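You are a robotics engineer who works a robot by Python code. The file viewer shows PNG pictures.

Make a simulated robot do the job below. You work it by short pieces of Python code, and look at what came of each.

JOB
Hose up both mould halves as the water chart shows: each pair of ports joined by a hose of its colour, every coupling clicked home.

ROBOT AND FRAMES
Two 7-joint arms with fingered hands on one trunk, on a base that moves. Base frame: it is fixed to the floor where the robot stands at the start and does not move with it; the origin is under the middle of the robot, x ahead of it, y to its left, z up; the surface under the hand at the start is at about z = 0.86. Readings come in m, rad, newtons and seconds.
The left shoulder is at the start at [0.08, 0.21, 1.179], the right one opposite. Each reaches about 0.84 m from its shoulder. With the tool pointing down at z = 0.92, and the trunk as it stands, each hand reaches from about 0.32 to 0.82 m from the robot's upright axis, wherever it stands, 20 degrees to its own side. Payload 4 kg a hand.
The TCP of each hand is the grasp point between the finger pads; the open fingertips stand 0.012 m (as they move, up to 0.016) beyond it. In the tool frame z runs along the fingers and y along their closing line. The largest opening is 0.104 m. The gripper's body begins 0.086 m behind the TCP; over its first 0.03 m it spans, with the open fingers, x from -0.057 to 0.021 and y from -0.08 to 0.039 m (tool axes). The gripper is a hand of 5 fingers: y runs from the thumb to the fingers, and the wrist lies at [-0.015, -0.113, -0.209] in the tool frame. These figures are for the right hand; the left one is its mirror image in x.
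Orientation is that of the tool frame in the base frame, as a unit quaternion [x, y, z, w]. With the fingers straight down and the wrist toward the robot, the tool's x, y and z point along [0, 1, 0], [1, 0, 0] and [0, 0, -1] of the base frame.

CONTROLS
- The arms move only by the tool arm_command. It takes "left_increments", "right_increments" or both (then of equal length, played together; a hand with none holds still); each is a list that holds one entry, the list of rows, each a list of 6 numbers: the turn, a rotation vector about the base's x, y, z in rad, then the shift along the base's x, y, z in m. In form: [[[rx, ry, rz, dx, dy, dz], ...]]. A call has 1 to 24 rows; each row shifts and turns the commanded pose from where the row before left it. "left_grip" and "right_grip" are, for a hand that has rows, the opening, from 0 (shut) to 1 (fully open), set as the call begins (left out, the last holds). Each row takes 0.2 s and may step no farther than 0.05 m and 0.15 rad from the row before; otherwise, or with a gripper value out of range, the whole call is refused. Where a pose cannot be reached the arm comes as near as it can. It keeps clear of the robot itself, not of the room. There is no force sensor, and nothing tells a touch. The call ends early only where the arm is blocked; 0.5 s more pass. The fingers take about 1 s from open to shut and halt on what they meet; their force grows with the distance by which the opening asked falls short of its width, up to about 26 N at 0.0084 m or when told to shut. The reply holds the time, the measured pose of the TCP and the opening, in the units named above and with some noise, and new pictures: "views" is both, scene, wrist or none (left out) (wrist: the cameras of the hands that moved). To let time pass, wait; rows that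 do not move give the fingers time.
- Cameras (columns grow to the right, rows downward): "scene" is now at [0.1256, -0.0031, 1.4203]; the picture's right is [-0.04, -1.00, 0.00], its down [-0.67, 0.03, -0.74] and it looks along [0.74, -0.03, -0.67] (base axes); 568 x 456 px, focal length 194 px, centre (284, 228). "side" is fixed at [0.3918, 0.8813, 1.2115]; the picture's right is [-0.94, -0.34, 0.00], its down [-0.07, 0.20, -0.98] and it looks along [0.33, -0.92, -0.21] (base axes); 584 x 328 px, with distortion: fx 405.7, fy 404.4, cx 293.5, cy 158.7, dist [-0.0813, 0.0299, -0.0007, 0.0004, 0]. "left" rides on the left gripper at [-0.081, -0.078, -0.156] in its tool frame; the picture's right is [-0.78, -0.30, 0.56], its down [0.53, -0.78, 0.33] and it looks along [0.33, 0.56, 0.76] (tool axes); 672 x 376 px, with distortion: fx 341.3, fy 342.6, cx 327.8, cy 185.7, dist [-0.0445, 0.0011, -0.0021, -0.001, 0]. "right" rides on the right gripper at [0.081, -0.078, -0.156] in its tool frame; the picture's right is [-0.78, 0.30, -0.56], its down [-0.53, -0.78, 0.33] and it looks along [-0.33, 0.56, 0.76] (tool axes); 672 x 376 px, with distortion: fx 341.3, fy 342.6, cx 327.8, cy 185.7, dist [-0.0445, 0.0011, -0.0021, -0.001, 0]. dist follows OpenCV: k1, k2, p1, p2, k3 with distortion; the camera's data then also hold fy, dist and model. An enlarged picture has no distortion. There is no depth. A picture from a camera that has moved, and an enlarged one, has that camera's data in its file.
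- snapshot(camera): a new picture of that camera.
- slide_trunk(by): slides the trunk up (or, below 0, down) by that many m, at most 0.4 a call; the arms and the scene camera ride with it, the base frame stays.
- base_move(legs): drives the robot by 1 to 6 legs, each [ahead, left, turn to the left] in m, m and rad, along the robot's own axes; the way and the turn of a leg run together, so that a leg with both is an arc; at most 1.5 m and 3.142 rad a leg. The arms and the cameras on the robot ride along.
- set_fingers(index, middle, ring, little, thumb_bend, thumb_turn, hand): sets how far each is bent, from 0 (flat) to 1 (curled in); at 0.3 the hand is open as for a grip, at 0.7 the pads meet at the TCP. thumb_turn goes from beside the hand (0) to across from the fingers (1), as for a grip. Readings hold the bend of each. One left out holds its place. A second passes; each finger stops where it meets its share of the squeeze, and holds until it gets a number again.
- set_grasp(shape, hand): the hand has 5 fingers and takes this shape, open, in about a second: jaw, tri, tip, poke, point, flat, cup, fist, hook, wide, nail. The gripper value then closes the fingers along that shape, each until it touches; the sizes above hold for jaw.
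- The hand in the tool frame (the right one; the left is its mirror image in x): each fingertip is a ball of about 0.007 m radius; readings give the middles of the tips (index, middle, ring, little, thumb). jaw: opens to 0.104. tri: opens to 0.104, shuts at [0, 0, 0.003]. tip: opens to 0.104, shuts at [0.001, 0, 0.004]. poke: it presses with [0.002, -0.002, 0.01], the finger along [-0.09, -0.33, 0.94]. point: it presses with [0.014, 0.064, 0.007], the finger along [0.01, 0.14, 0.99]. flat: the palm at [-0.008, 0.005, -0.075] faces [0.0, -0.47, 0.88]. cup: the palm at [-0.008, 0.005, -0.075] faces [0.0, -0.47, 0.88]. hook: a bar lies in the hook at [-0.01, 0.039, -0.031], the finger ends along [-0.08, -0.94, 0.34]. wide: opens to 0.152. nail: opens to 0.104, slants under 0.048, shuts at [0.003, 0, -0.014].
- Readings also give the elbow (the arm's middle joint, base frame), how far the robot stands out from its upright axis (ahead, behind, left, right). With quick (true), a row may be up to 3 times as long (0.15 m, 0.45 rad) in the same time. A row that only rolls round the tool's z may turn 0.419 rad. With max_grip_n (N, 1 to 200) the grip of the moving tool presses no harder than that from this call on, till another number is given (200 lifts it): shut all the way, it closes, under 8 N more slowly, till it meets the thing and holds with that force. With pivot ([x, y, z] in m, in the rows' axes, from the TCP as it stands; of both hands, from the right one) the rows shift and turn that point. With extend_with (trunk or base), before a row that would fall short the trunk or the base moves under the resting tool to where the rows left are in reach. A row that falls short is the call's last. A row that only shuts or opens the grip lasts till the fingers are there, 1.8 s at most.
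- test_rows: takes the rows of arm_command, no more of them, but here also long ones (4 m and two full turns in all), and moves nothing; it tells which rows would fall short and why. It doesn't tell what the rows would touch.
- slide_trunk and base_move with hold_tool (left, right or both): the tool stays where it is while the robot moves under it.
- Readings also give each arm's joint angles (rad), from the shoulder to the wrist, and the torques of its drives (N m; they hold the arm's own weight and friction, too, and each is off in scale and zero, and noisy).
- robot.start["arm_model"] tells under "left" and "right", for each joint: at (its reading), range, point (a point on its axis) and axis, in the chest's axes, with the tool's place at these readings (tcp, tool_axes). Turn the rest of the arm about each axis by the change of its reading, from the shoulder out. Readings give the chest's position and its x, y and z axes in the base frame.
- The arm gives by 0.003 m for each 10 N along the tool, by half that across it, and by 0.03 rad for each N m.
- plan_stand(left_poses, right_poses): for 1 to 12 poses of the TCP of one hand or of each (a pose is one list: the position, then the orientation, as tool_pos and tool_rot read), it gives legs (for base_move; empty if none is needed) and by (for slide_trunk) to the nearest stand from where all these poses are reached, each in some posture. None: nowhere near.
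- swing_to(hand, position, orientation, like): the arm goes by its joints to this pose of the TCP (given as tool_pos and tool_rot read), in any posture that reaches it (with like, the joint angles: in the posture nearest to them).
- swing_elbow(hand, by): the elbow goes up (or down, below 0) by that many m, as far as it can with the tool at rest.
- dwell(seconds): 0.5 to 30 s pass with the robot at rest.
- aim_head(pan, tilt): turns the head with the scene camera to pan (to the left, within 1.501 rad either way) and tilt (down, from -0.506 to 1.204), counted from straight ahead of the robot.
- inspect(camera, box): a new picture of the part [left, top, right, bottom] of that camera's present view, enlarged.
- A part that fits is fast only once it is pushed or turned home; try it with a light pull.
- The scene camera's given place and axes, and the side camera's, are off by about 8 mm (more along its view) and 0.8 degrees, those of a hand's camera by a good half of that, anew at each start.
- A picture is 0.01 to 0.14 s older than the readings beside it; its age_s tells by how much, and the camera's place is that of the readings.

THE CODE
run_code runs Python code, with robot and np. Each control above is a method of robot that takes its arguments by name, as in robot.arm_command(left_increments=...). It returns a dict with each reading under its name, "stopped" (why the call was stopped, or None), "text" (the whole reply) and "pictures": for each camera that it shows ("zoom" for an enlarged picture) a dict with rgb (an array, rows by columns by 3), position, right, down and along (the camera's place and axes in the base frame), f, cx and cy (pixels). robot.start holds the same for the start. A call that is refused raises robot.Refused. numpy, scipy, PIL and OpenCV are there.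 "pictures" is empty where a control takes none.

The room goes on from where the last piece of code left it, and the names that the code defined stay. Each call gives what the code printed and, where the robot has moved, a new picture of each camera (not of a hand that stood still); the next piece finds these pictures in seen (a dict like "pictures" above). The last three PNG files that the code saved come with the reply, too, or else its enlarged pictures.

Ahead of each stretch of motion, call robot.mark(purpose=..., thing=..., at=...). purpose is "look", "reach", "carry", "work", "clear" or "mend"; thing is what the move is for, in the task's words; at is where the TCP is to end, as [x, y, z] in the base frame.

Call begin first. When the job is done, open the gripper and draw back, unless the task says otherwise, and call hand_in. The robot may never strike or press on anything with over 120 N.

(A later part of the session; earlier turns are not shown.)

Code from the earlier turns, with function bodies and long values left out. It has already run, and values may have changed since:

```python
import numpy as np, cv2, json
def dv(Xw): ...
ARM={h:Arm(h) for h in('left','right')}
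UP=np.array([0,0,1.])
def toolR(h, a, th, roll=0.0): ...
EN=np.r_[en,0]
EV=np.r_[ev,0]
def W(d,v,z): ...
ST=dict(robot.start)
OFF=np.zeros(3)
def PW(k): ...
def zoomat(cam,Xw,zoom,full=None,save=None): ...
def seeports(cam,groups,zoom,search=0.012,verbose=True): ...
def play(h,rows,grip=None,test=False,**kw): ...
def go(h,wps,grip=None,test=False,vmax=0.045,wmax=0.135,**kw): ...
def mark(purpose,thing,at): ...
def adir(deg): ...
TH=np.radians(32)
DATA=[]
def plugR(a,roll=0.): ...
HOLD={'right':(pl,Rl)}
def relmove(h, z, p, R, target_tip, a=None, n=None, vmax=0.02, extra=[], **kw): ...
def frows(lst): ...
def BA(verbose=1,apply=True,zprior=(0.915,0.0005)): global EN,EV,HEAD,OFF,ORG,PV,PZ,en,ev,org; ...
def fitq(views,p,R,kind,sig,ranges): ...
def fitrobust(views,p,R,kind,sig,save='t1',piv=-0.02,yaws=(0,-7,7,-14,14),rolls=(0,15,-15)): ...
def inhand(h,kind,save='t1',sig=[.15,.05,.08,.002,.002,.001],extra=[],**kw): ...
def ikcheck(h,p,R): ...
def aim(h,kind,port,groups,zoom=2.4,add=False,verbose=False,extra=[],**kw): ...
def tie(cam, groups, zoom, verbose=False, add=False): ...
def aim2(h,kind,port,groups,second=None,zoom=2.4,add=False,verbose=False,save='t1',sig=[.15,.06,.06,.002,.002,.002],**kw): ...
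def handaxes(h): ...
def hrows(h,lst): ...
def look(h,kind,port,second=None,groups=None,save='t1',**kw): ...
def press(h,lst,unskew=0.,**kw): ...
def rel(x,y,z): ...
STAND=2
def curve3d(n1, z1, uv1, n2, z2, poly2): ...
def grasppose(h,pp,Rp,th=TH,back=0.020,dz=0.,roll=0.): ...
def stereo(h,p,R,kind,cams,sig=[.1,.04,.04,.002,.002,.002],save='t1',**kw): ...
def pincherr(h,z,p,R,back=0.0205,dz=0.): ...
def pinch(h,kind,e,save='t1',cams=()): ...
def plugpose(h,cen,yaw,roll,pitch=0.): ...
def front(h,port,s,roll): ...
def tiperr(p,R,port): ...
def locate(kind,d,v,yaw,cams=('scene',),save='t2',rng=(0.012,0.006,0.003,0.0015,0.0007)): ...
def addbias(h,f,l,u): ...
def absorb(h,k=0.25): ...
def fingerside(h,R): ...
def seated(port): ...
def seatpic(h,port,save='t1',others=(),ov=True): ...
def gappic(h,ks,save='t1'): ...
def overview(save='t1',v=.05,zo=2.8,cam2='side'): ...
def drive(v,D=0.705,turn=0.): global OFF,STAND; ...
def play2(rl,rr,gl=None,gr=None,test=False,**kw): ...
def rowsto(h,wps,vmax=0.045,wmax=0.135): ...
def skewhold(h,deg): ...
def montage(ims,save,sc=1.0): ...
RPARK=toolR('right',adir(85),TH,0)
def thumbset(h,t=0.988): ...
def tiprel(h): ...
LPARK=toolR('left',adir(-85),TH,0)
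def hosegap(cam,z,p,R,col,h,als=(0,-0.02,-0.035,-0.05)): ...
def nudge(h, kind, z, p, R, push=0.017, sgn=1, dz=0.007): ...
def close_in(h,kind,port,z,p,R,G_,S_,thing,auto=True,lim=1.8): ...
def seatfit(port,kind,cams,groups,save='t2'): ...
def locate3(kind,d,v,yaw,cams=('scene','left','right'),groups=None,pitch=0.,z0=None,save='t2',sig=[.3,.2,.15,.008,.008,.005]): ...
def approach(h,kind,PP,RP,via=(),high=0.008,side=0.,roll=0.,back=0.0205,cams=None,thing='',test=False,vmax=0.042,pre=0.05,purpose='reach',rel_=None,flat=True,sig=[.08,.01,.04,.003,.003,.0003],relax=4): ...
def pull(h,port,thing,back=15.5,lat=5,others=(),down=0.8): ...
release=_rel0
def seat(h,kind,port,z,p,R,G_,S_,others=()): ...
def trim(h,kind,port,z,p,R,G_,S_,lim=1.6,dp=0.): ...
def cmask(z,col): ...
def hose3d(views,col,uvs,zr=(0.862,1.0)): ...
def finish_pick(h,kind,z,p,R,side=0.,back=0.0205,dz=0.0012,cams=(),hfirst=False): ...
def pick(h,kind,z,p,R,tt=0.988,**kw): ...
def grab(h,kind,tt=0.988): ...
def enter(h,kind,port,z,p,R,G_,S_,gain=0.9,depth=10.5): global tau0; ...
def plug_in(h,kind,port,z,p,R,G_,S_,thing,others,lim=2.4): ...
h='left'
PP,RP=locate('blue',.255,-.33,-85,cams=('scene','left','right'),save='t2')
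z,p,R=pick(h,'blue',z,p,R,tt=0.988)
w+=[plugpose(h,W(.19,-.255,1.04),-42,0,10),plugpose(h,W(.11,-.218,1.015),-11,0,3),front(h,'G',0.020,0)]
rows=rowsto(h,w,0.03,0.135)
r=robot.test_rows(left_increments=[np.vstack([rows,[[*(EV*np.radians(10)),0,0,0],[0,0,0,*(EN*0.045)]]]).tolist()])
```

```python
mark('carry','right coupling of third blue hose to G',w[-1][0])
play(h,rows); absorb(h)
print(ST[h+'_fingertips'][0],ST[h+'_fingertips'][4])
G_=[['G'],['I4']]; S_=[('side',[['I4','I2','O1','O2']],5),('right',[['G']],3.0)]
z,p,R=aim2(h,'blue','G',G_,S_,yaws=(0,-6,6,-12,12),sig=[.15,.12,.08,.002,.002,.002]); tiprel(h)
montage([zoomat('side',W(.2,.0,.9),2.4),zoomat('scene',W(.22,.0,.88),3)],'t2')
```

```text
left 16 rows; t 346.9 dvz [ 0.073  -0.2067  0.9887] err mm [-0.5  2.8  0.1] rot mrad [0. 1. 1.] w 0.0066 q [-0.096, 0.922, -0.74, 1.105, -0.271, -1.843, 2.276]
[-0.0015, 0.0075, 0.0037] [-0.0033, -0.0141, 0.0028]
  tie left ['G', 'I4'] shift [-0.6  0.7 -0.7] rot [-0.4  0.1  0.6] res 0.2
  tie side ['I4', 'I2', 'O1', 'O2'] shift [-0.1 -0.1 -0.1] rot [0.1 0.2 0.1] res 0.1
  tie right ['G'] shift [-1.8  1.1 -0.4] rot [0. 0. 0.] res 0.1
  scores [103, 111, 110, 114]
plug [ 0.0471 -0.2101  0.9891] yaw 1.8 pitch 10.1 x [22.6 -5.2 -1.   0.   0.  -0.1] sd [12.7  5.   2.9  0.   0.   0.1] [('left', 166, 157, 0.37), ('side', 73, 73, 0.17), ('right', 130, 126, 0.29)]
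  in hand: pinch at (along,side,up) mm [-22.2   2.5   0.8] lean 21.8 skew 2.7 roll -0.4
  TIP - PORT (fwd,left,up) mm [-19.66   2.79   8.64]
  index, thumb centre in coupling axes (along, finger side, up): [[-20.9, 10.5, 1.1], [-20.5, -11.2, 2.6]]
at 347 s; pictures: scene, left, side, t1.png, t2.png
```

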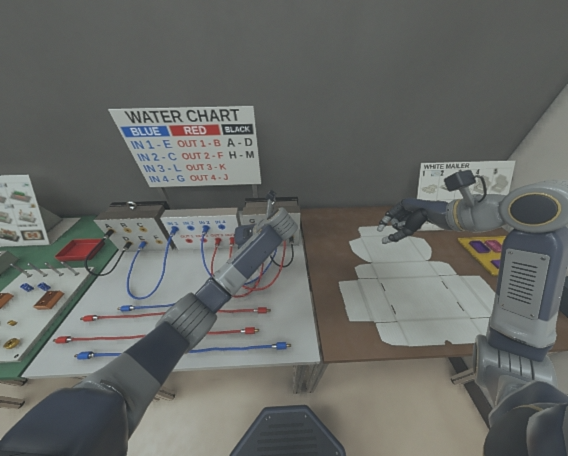

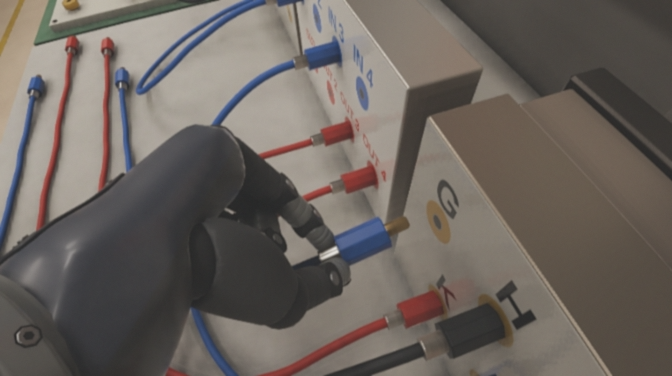

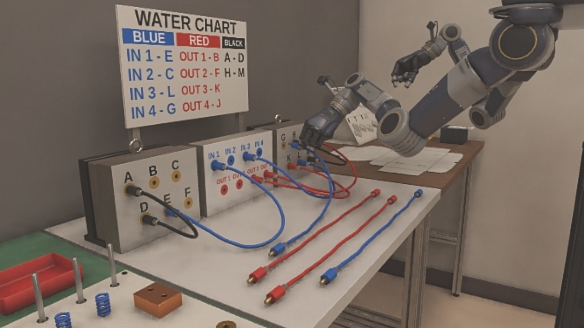

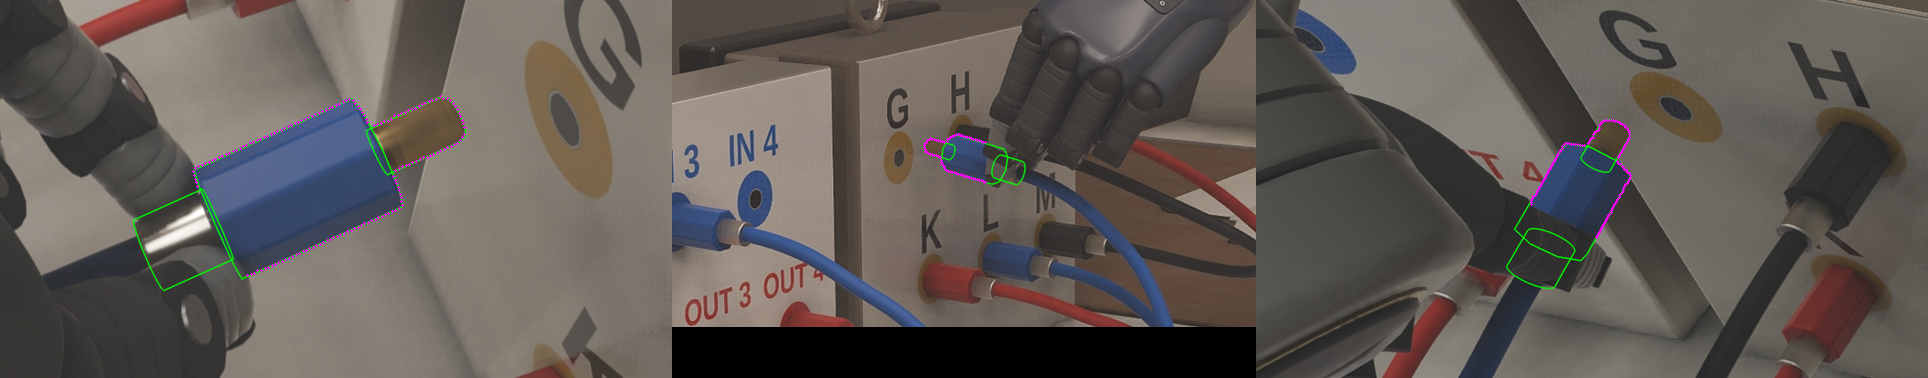

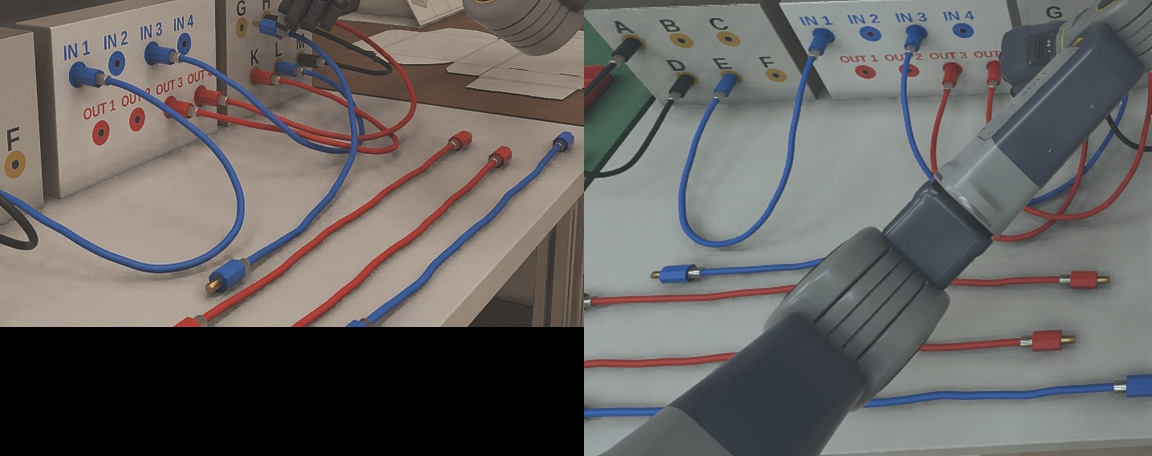

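```python
def plug_in(h,kind,port,z,p,R,G_,S_,thing,others,lim=2.4,dp=0.):
    mark('work',thing+' into '+port,front(h,port,-0.014,0)[0])
    a=EN*np.cos(np.radians(dp))+UP*np.sin(np.radians(dp))
    play(h,relmove(h,z,p,R,PW(port)-EN*0.0038+UP*0.048*np.radians(dp),a=a,vmax=0.008))
    z,p,R=aim2(h,kind,port,G_,S_); tiprel(h)
    e=tiperr(p,R,port); ang=np.degrees(np.arccos(R[:,0]@EN))
    if not(np.hypot(*e[1:])<lim and ang<3 and e[0]<-1): print('  NOT ENTERED',e.round(1),ang.round(1)); return z,p,R
    z,p,R=enter(h,kind,port,z,p,R,G_,S_)
    e=tiperr(p,R,port)
    if e[0]>3.5 and np.hypot(*e[1:])<2.5: z,p,R=seat(h,kind,port,z,p,R,G_,S_,others=others)
    else: print('  NOT SEATED',e.round(1))
    return z,p,R
G_=[['I4']]; S_=[('side',[['I4','I2','O1','O2']],5),('right',[['I4','I2']],3.0)]
z,p,R=plug_in(h,'blue','G',z,p,R,G_,S_,'right coupling of third blue hose',('side','right'),dp=-1.7)
```

```text
left 3 rows; t 347.9 dvz [ 0.0567 -0.2103  0.9908] err mm [-0.  -0.3  1.6] rot mrad [ 1. -1.  2.] w 0.0066 q [-0.159, 1.073, -0.665, 0.853, -0.15, -1.843, 2.119]
  tie left ['I4'] shift [ 0.2 -0.2 -0.1] rot [0. 0. 0.] res 0.0
  tie side ['I4', 'I2', 'O1', 'O2'] shift [-0.1 -0.1 -0.1] rot [0.1 0.1 0.1] res 0.1
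  no ports seen by right
  scores [134, 134, 135, 134]
plug [ 0.0313 -0.2118  0.9861] yaw -0.2 pitch 2.2 x [-10.7  -0.7  -0.3   0.    0.    0. ] sd [61.8  7.8  3.6  0.   0.1  0.1] [('left', 169, 162, 0.25), ('side', 57, 57, 0.33)]
  in hand: pinch at (along,side,up) mm [-22.3   2.6   0.5] lean 17.9 skew 2.4 roll 0.1
  TIP - PORT (fwd,left,up) mm [-3.42  0.17  1.89]
  index, thumb centre in coupling axes (along, finger side, up): [[-21.0, 10.6, 0.8], [-20.4, -11.0, 2.2]]
left 4 rows; t 349.1 dvz [ 0.044  -0.2093  0.9896] err mm [-1.4  1.8 -0.2] rot mrad [ 3. -1. -1.] w 0.0063 q [-0.192, 1.138, -0.646, 0.719, -0.129, -1.801, 2.094]
  F fwd,thumbward,handward 2.9 0.9 2.0 idx [-0.0015, 0.0075, 0.0037] thumb [-0.0016, -0.0138, 0.0038]
  no ports seen by left
  tie side ['I4', 'I2', 'O1', 'O2'] shift [-0.1 -0.1 -0.1] rot [0.1 0.2 0.1] res 0.1
  no ports seen by right
  scores [98, 98, 97, 98]
plug [ 0.0219 -0.2124  0.9853] yaw 0.8 pitch 0.3 x [ 0.2  2.3  1.6 -0.  -0.   0. ] sd [66.  12.1  5.4  0.1  0.1  0.1] [('left', 139, 134, 0.36), ('side', 49, 36, 0.3)]
  in hand: pinch at (along,side,up) mm [-21.3   2.4   1.2] lean 17.7 skew 3.3 roll -0.2
  TIP - PORT (fwd,left,up) mm [5.97 0.05 0.1 ]
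  rear is off (thumbward,handward) deg 0.8 -0.3
  index, thumb centre in coupling axes (along, finger side, up): [[-19.9, 10.3, 1.5], [-21.0, -11.0, 1.4]]
left 3 rows; t 350.1 dvz [ 0.043  -0.2106  0.9904] err mm [-3.7  1.   0.4] rot mrad [ 7.  1. -1.] w 0.0063 q [-0.201, 1.152, -0.642, 0.691, -0.127, -1.794, 2.094]
  F fwd,thumbward,handward 7.1 1.8 2.1 idx [-0.0015, 0.0075, 0.0037] thumb [-0.0016, -0.013, 0.0024]
  no ports seen by left
  tie side ['I4', 'I2', 'O1', 'O2'] shift [-0.1 -0.1 -0.1] rot [0.1 0.2 0.1] res 0.1
  no ports seen by right
  scores [82, 82, 84, 80]
plug [ 0.0201 -0.2117  0.986 ] yaw 1.7 pitch -1.0 x [-10.9   1.3   0.4  -0.   -0.    0. ] sd [59.2 11.1  5.   0.1  0.1  0.1] [('left', 131, 126, 0.36), ('side', 56, 44, 0.32)]
  in hand: pinch at (along,side,up) mm [-20.7   2.2   1.4] lean 18.9 skew 4.1 roll -0.3
  TIP - PORT (fwd,left,up) mm [7.72 1.13 0.21]
  rear is off (thumbward,handward) deg 1.7 1.0
  index, thumb centre in coupling axes (along, finger side, up): [[-19.2, 10.1, 1.7], [-21.0, -10.3, 3.0]]
  press [13.8  4.2 -0.5]
left 5 rows; t 351.6 dvz [ 0.0344 -0.2127  0.9908] err mm [-8.9  3.1  1.3] rot mrad [ 5. 16. 13.] w 0.0063 q [-0.237, 1.208, -0.627, 0.557, -0.117, -1.744, 2.1]
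  F fwd,thumbward,handward 20.9 5.1 0.6 idx [-0.0006, 0.0101, 0.0042] thumb [-0.0001, -0.0112, 0.0037]
at 352 s; pictures: scene, left, side, t1.png, t2.png
```

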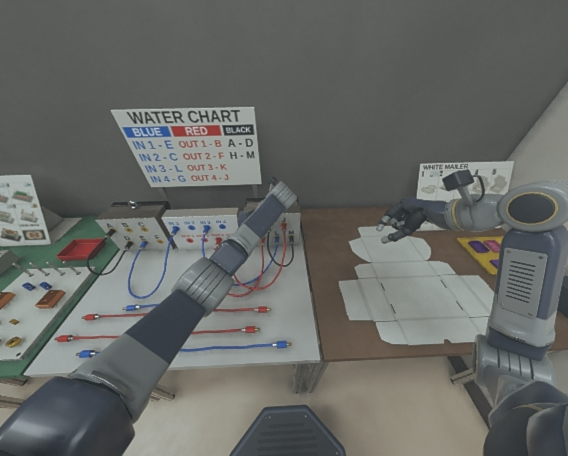

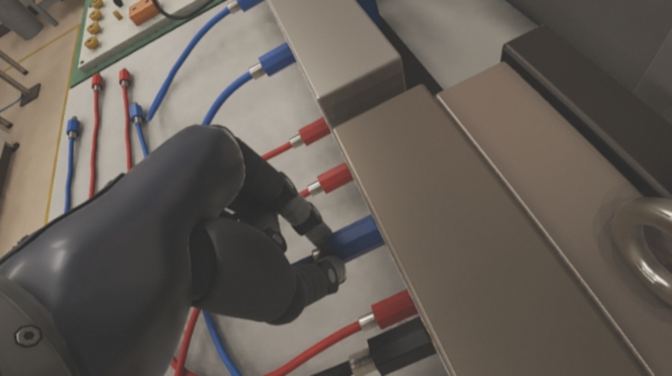

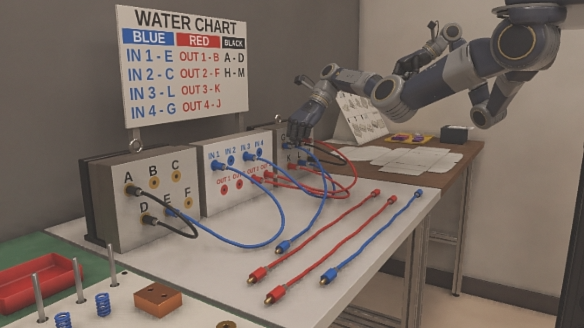

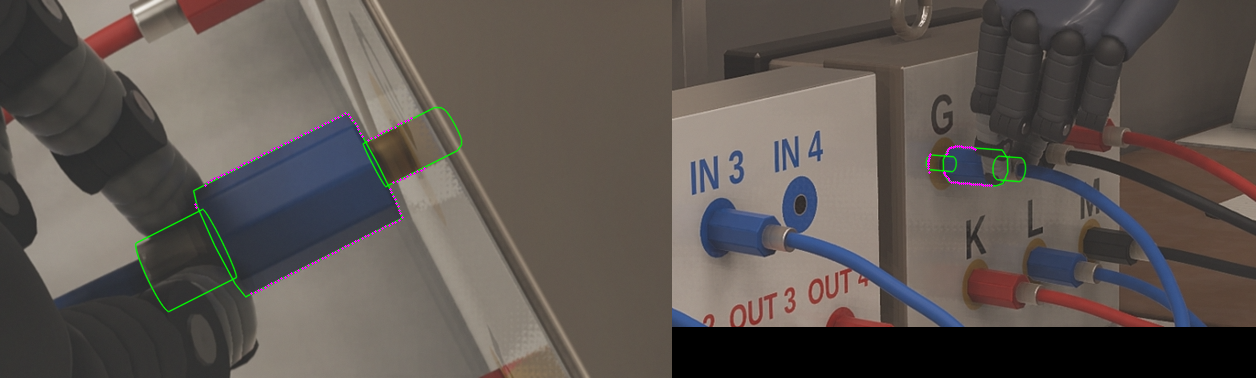

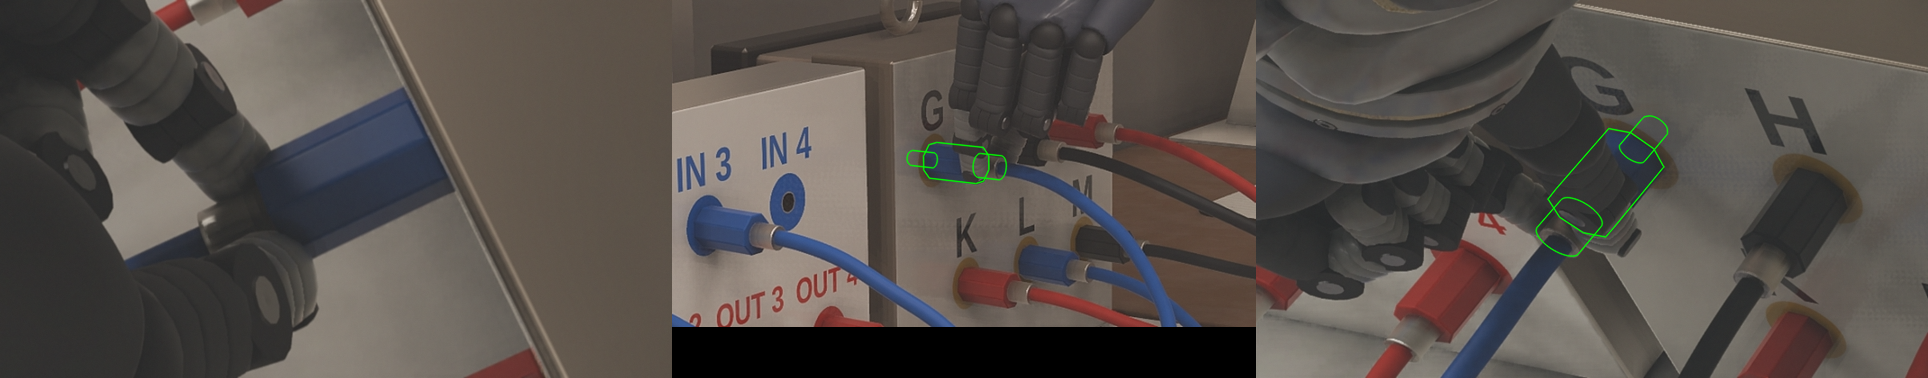

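```python
pull(h,'G','coupling in G',back=15.5,lat=5,others=('side','right'),down=1.3)
```

```text
left 3 rows; t 352.7 dvz [ 0.0396 -0.2117  0.9891] err mm [ 1.5 -0.9  0.9] rot mrad [ 3. -1.  1.] w 0.0054 q [-0.201, 1.148, -0.634, 0.693, -0.131, -1.791, 2.098]
  F fwd,thumbward,handward -4.6 0.4 -0.1 idx [-0.0012, 0.0097, 0.0038] thumb [-0.0034, -0.0109, 0.0026]
at 353 s; pictures: scene, right, left, side, t1.png
```

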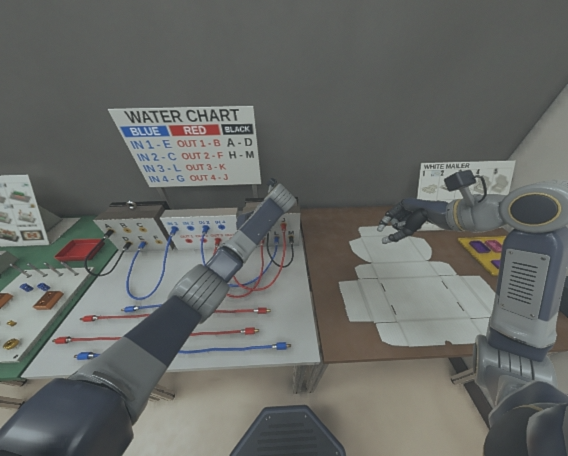

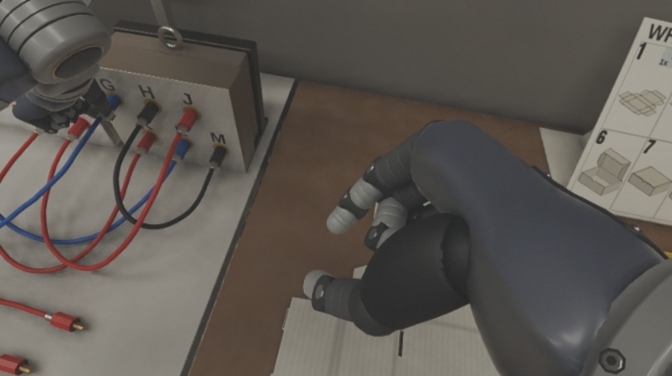

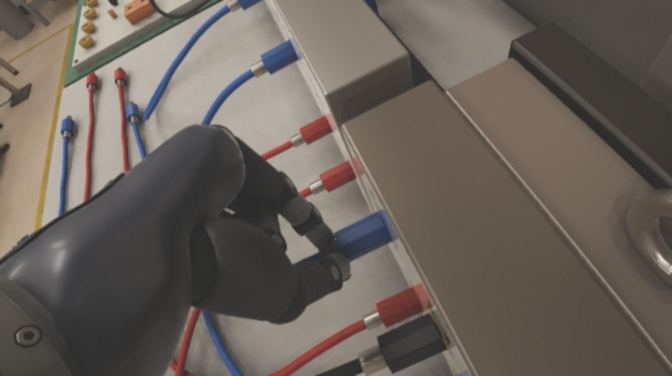

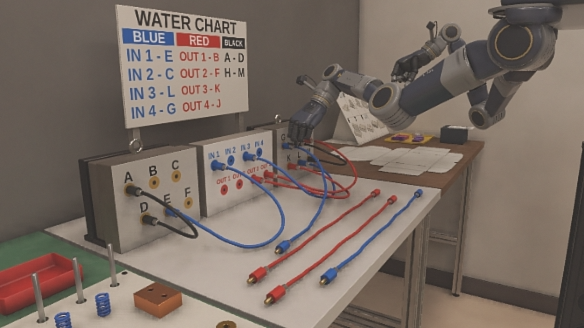

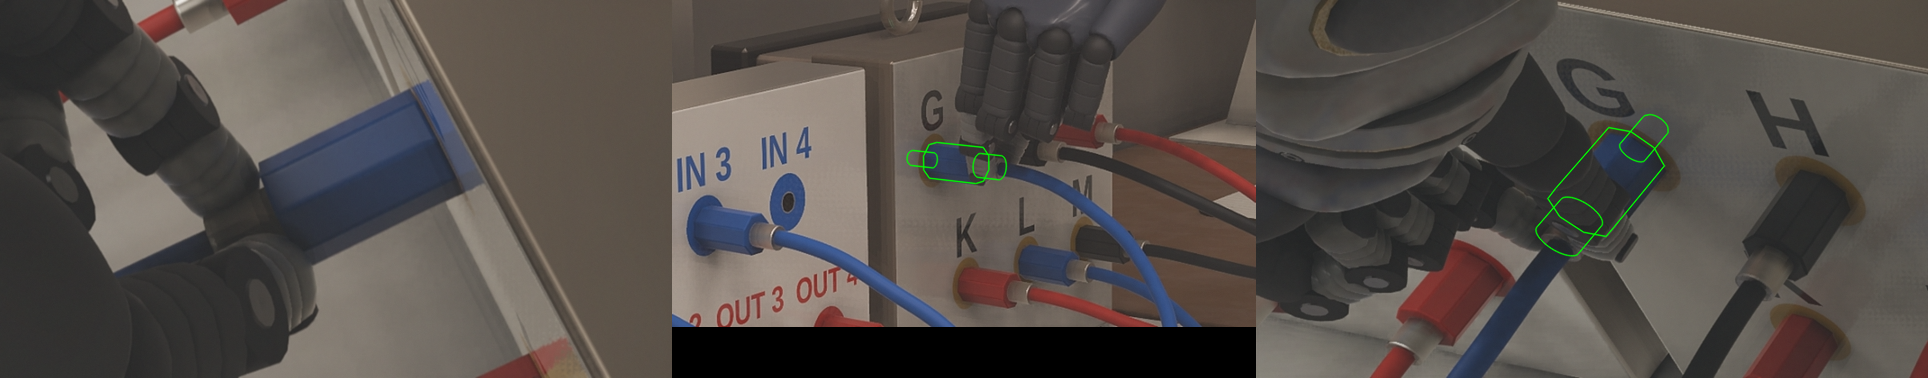

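```python
b=dv(rel(0,0,0)); sh=EV*(b[1]-0.35)
for port in('I4','F','B','C'):
    for th in(32,17):
        Rt=toolR('right',EN,np.radians(th),0); pt=PW(port)-EN*0.025+sh
        C_=np.array(ST['chest axes']).T
        q,e,m=ARM['right'].ik(C_.T@(pt-ST['chest position']),C_.T@Rt,[0.1,.9,-.7,1.0,-.2,-1.7,2.1],it=60,cent=0.02); print(port,th,q.round(2),round(e,4),round(m,2))
```

```text
I4 32 [ 0.51  0.91 -0.57  1.02 -0.21 -1.31  1.75] 0.0 0.7
I4 17 [ 0.42  1.11 -0.58  0.73 -0.12 -1.45  1.62] 0.0 0.56
F 32 [-0.1   0.86 -0.52  0.83 -0.43 -1.5   2.25] 0.0 0.51
F 17 [-0.14  1.08 -0.57  0.52 -0.21 -1.57  2.1 ] 0.0 0.44
B 32 [-0.31  1.05 -0.48  0.71 -0.42 -1.66  2.28] 0.0 0.35
B 17 [-0.35  1.3  -0.56  0.31 -0.16 -1.66  2.16] 0.0 0.27
C 32 [-0.16  0.96 -0.48  0.89 -0.43 -1.66  2.17] 0.0 0.35
C 17 [-0.19  1.18 -0.54  0.57 -0.21 -1.72  2.05] 0.0 0.29
at 353 s; pictures: none, as the robot has not moved
```

```python
release(h,'coupling in G',[(rel(.57,.18,1.12),toolR(h,adir(-35),TH,0)),(rel(.46,.25,1.16),LPARK)],relax=3)
mark('reach','left coupling of third blue hose',W(.265,.15,.873))
drive(0.37)
h='right'
for cam,gs,zo in (('scene',[['I2','I4','O1','O2'],['B','C','F']],5),('left',[['B','C','F']],3.5),('right',[['B','C','F']],3.0)):
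    obs=seeports(cam,gs,zo,verbose=False); print(cam,[o[2] for o in obs])
    for o in obs: DATA.append((STAND,o,0.35))
BA(verbose=0); print(OFF)
overview('t1',v=.08,zo=2.2,cam2='left')
PP,RP=locate('blue',.268,.17,95,cams=('scene','left','right'),save='t2')
for c in('left','scene'): hosegap(c,zoomat(c,PP,5),PP,RP,'red',h)
```

```text
left 2 rows; t 353.5 dvz [ 0.038  -0.2087  0.9901] err mm [0.1 2.  1.9] rot mrad [-1.  2.  4.] w 0.026 q [-0.202, 1.155, -0.632, 0.679, -0.129, -1.784, 2.094]
left 13 rows; t 357.5 dvz [ 0.2494 -0.0623  1.1602] err mm [-0.9  2.1  0.2] rot mrad [ 1. -2.  1.] w 0.0252 q [0.923, 0.885, -0.45, 1.953, 1.112, -1.854, 0.602]
base at [0.7026 0.3669] turn -0.0051
left cmd-meas [0.3 1.  1. ]
right cmd-meas [-1.9  4.7 -1. ]
scene ['I2', 'O2', 'B', 'C', 'F']
left ['B', 'C', 'F']
right ['B', 'C', 'F']
[ 0.0003 -0.0001  0.    ]
plug [0.2582 0.169  0.8696] yaw 95.1 pitch 0.0 x [48.9 -0.2  2.6 -1.8 -9.7  0.2] sd [25.   5.  11.6  0.3  0.1  0.2] [('scene', 34, 16, 1.43), ('left', 64, 29, 2.0), ('right', 45, 25, 0.3)]
   left red (offset to finger side, width): [(0, [(-24.4, 6.3)]), (-0.02, [(-25.5, 6.0)]), (-0.035, []), (-0.05, [])]
   scene red (offset to finger side, width): [(0, [(-24.3, 6.6)]), (-0.02, [(-25.3, 5.7)]), (-0.035, [(-25.5, 6.0)]), (-0.05, [(-25.5, 6.0)])]
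at 362 s; pictures: scene, right, left, side, t1.png, t2.png
```

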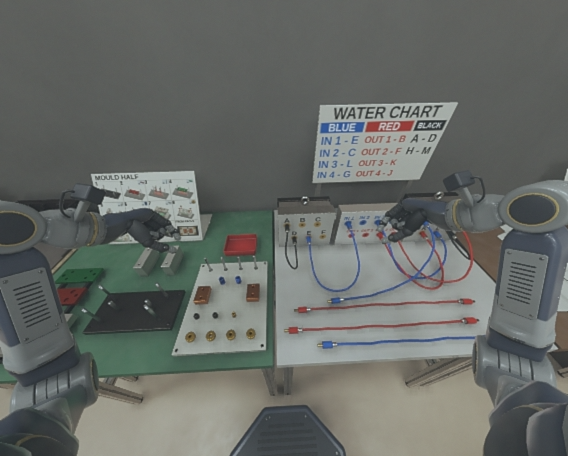

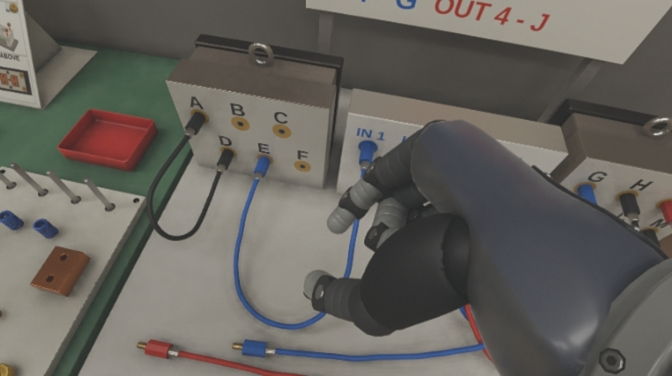

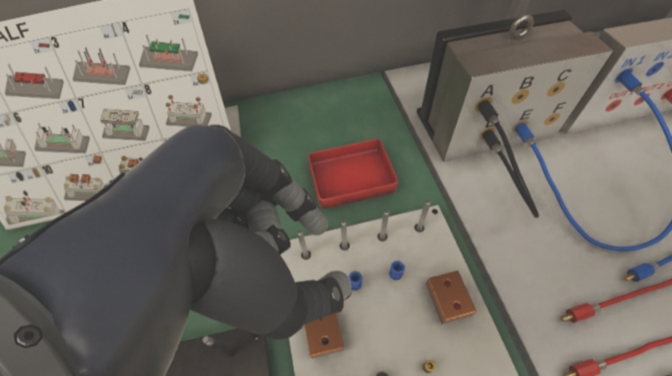

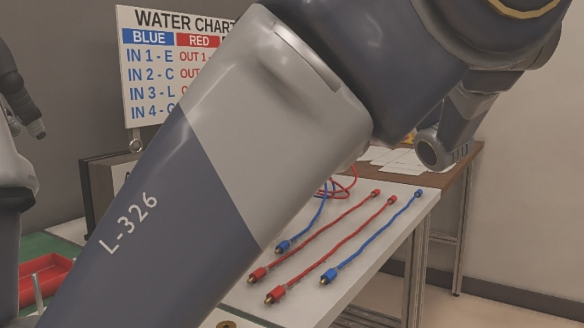

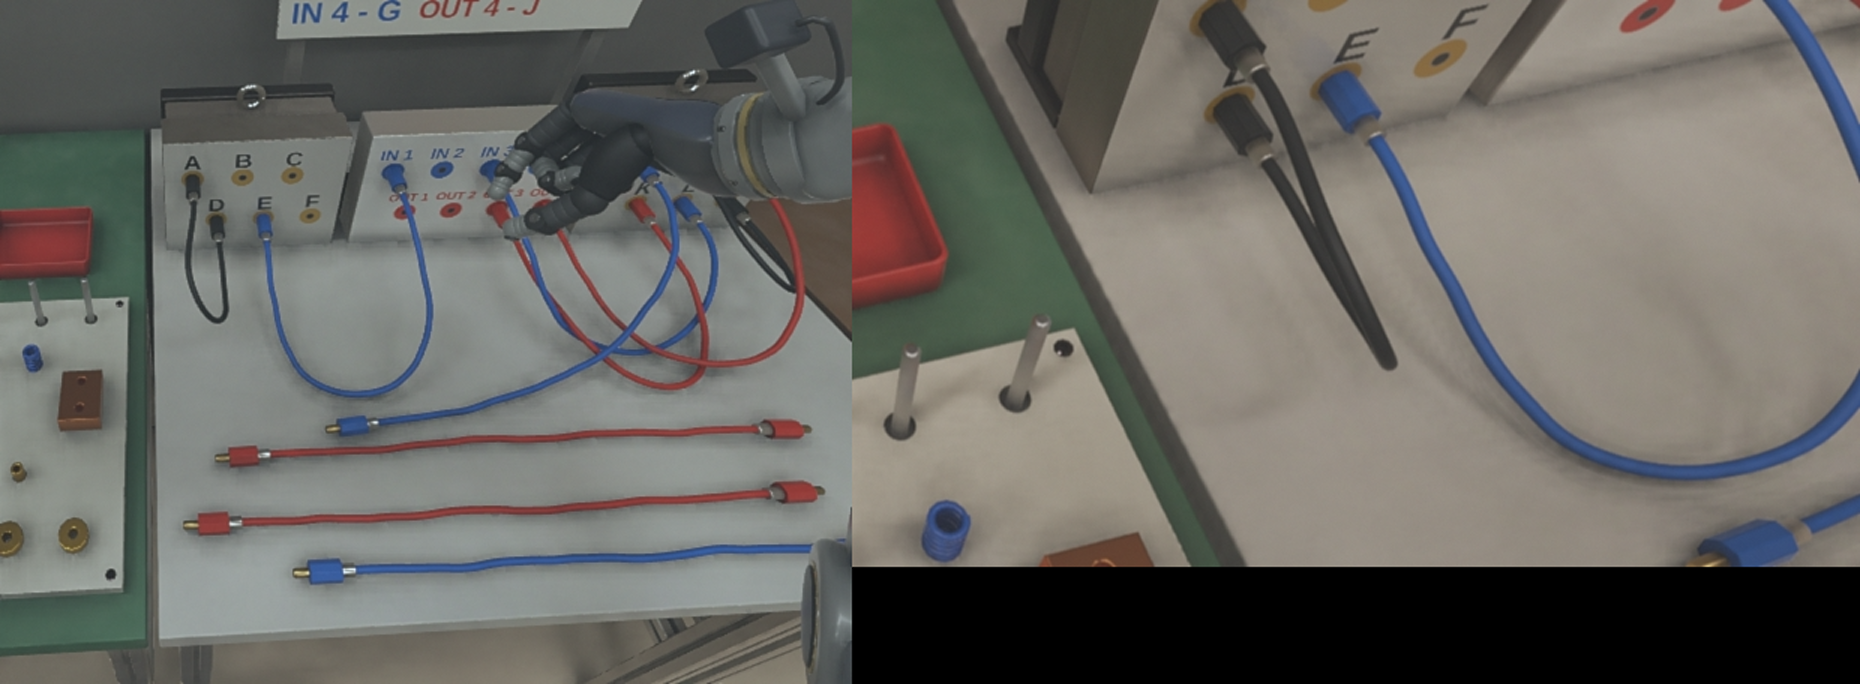

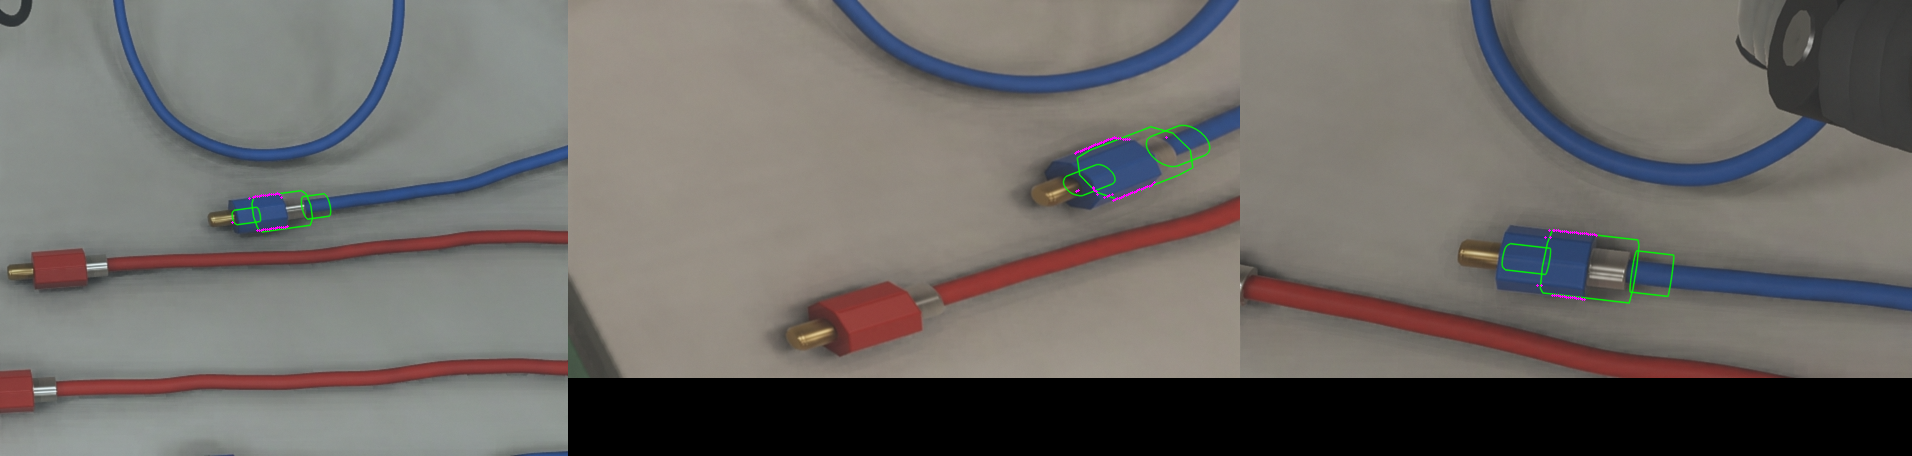

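```python
PP,RP=locate('blue',.2595,.183,95,cams=('scene','left','right'),save='t2',rng=(0.005,0.003,0.0015,0.0007))
def approach(h,kind,PP,RP,via=(),high=0.008,side=0.,roll=0.,back=0.0205,cams=(),thing='',test=False,vmax=0.042,pre=0.05,purpose='reach',rel_=None,flat=True,sig=[.08,.01,.04,.003,.003,.0003],relax=3,op=0.23,out=0.035):
    R0=plugR(np.r_[RP[:2,0],0] if flat else RP[:,0]); pg,Rg=grasppose(h,PP,R0,back=back,dz=0.0012,roll=np.radians(roll))
    p1=pg+fingerside(h,R0)*side+UP*high
    w=list(via)+[(p1+(UP*0.6-Rg[:,2]*0.4)*pre,Rg),(p1,Rg)]
    print(ikcheck(h,*w[-1]))
    if test: return go(h,w,test=True,vmax=vmax)
    if rel_: release(h,rel_,w,nxt=thing,relax=relax,vmax=vmax,grip=op,out=out)
    else:
        mark(purpose,thing,pg); go(h,w,grip=op,vmax=vmax,wmax=0.145); absorb(h)
    z,p,R=stereo(h,PP,RP,kind,list(cams),sig=sig,yaws=(0,-3,3))
    print('pinch err',(np.array([EN,EV,UP])@pincherr(h,z,p,R,0.0205,0.0012)*1000).round(1),ST[h+'_fingertips'][0],ST[h+'_fingertips'][4])
    return z,p,R
z,p,R=approach(h,'blue',PP,RP,side=-0.002,high=0.009,thing='left coupling of third blue hose',op=0.18)
hosegap('scene',zoomat('scene',p,6),p,R,'red',h)
```

```text
plug [0.2595 0.1831 0.8695] yaw 95.5 pitch 0.1 x [50.5 -0.8  8.3  0.1 -0.   0.1] sd [19.   4.6  3.1  0.1  0.   0.1] [('scene', 93, 47, 0.98), ('left', 133, 54, 1.39), ('right', 164, 113, 0.44)]
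(array([ 1.13,  0.13, -0.74,  1.71,  0.81, -1.39, -0.26]), np.float64(0.0), np.float64(0.61))
right 8 rows; t 364.2 dvz [0.2563 0.1593 0.885 ] err mm [ 2.4 -0.9  2.4] rot mrad [-1.  1. -4.] w 0.0183 q [1.129, 0.134, -0.738, 1.716, 0.813, -1.398, -0.251]
  scores [110, 112]
plug [0.2598 0.1833 0.8695] yaw 94.9 pitch 0.2 x [ 0.6 -0.6  0.5 -0.   0.   0. ] sd [10.3  6.4  5.7  0.1  0.2  0.3] [('right', 163, 142, 0.32)]
  in hand: pinch at (along,side,up) mm [-23.1   2.4  13.7] lean 31.7 skew 0.3 roll 17.5
pinch err [ -2.1   2.5 -12.5] [0.0006, 0.0174, 0.004] [0.0007, -0.0169, 0.0037]
   scene red (offset to finger side, width): [(0, [(-22.2, 6.6)]), (-0.02, [(-24.9, 6.0)]), (-0.035, [(-25.2, 6.0)]), (-0.05, [(-24.9, 3.6)])]
at 364 s; pictures: scene, right, side, t2.png, t1.png
```

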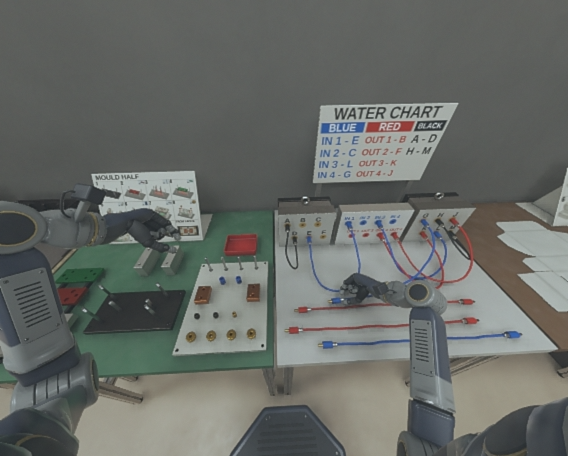

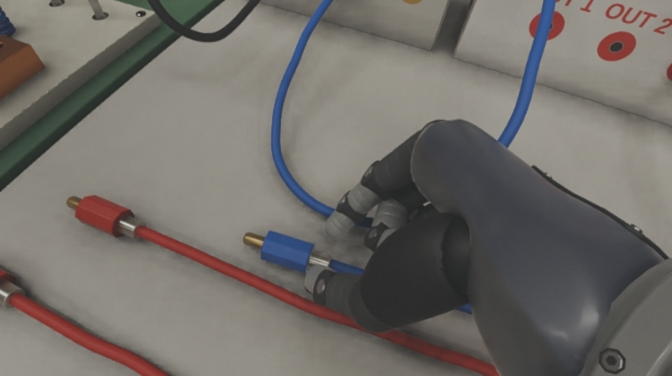

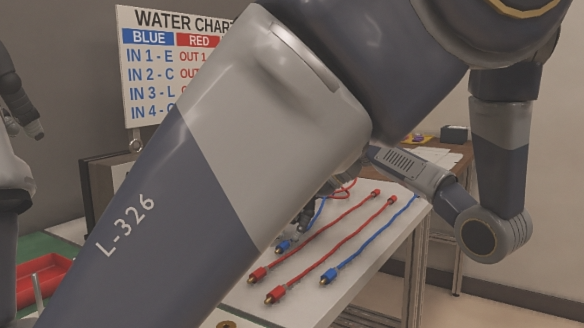

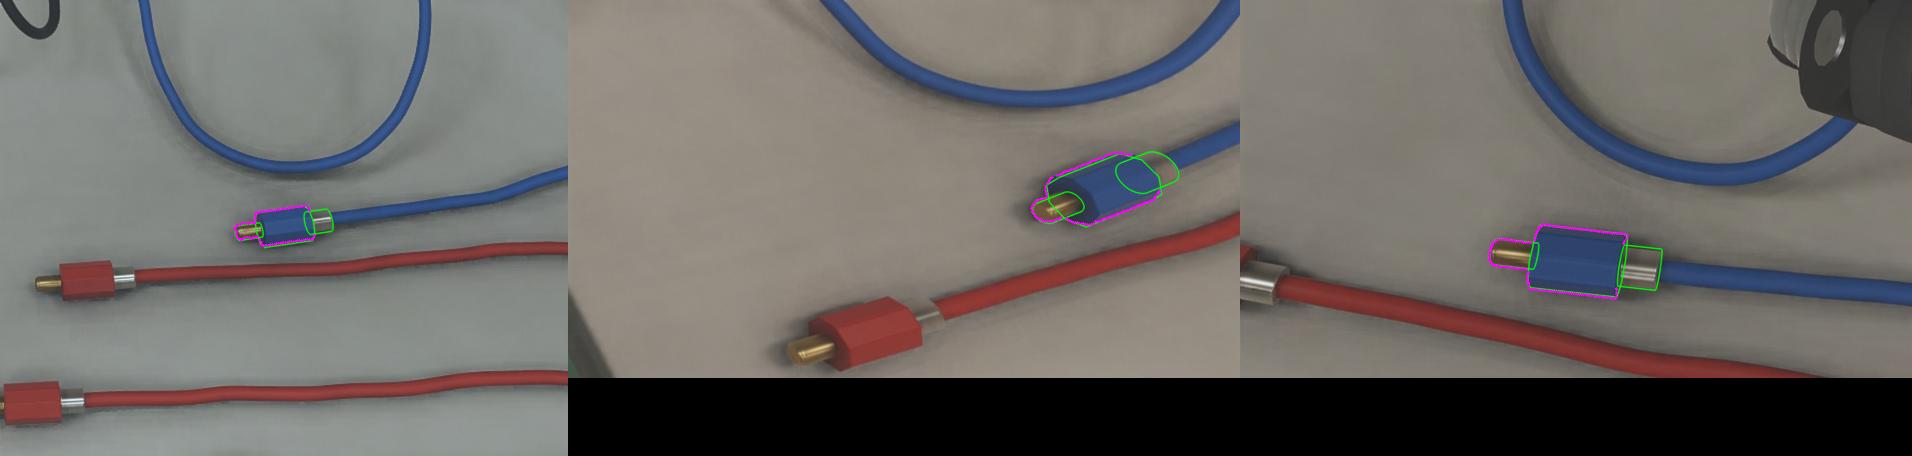

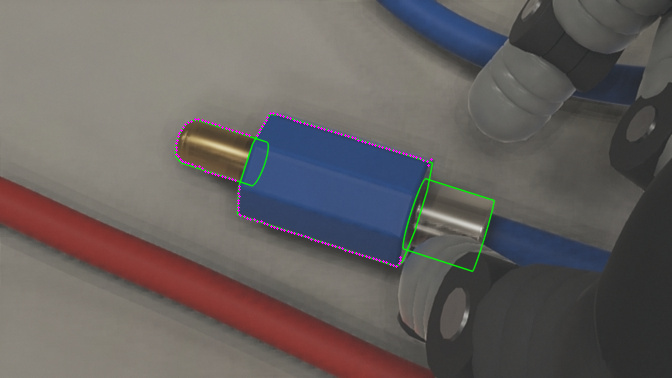

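```python
import inspect as _i
print(h,p,dv(p))
```

```text
right [0.6609 0.1975 0.8695] [0.2598 0.1833 0.8695]
at 364 s; pictures: none, as the robot has not moved
```

```python
z,p,R=pick(h,'blue',z,p,R,tt=0.988,side=0.001)
overview('ov')
```

```text
right 2 rows; t 364.9 dvz [0.2572 0.1605 0.8725] err mm [ 2.2 -2.1  2.3] rot mrad [ 2.  0. -2.] w 0.0184 q [1.131, 0.112, -0.735, 1.689, 0.806, -1.372, -0.29]
right 1 rows; t 365.6 dvz [0.2577 0.1608 0.8728] err mm [ 1.7 -1.8  2.6] rot mrad [ 0.  2. -3.] w 0.0021 q [1.131, 0.112, -0.735, 1.689, 0.805, -1.374, -0.288]
  tips [0.0015, 0.0105, 0.0057] [0.0005, -0.0125, 0.0043] bend [0.65, 0.93, 0.95, 0.96, 0.68, 1.0]
  scores [139, 140, 113, 140]
plug [0.2581 0.1836 0.8677] yaw 95.3 pitch 2.7 x [-7.1 -2.9  2.1  0.1 -0.2 -0.3] sd [12.9  7.8  5.9  0.1  0.3  0.4] [('right', 168, 164, 0.21)]
  in hand: pinch at (along,side,up) mm [-21.8   1.2   3.2] lean 29.2 skew -0.2 roll 12.9
  index, thumb centre in coupling axes (along, finger side, up): [[-20.0, 10.5, 2.1], [-21.4, -12.5, 2.9]]
  thumb set: tips [0.0008, 0.0074, 0.006] [0.0028, -0.0119, 0.0037] w 0.0061
  scores [135, 134, 108, 107]
plug [0.2564 0.1841 0.8674] yaw 90.7 pitch 2.5 x [-6.5 -1.2  0.9  0.1 -0.2 -0.3] sd [20.1  9.4  6.6  0.2  0.5  0.7] [('right', 166, 156, 0.25)]
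  in hand: pinch at (along,side,up) mm [-23.    0.9   3.8] lean 29.4 skew 4.5 roll 11.9
  index, thumb centre in coupling axes (along, finger side, up): [[-21.0, 7.7, 2.1], [-21.9, -11.6, 5.1]]
at 367 s; pictures: scene, right, side, t1.png, t2.png, ov.png
```

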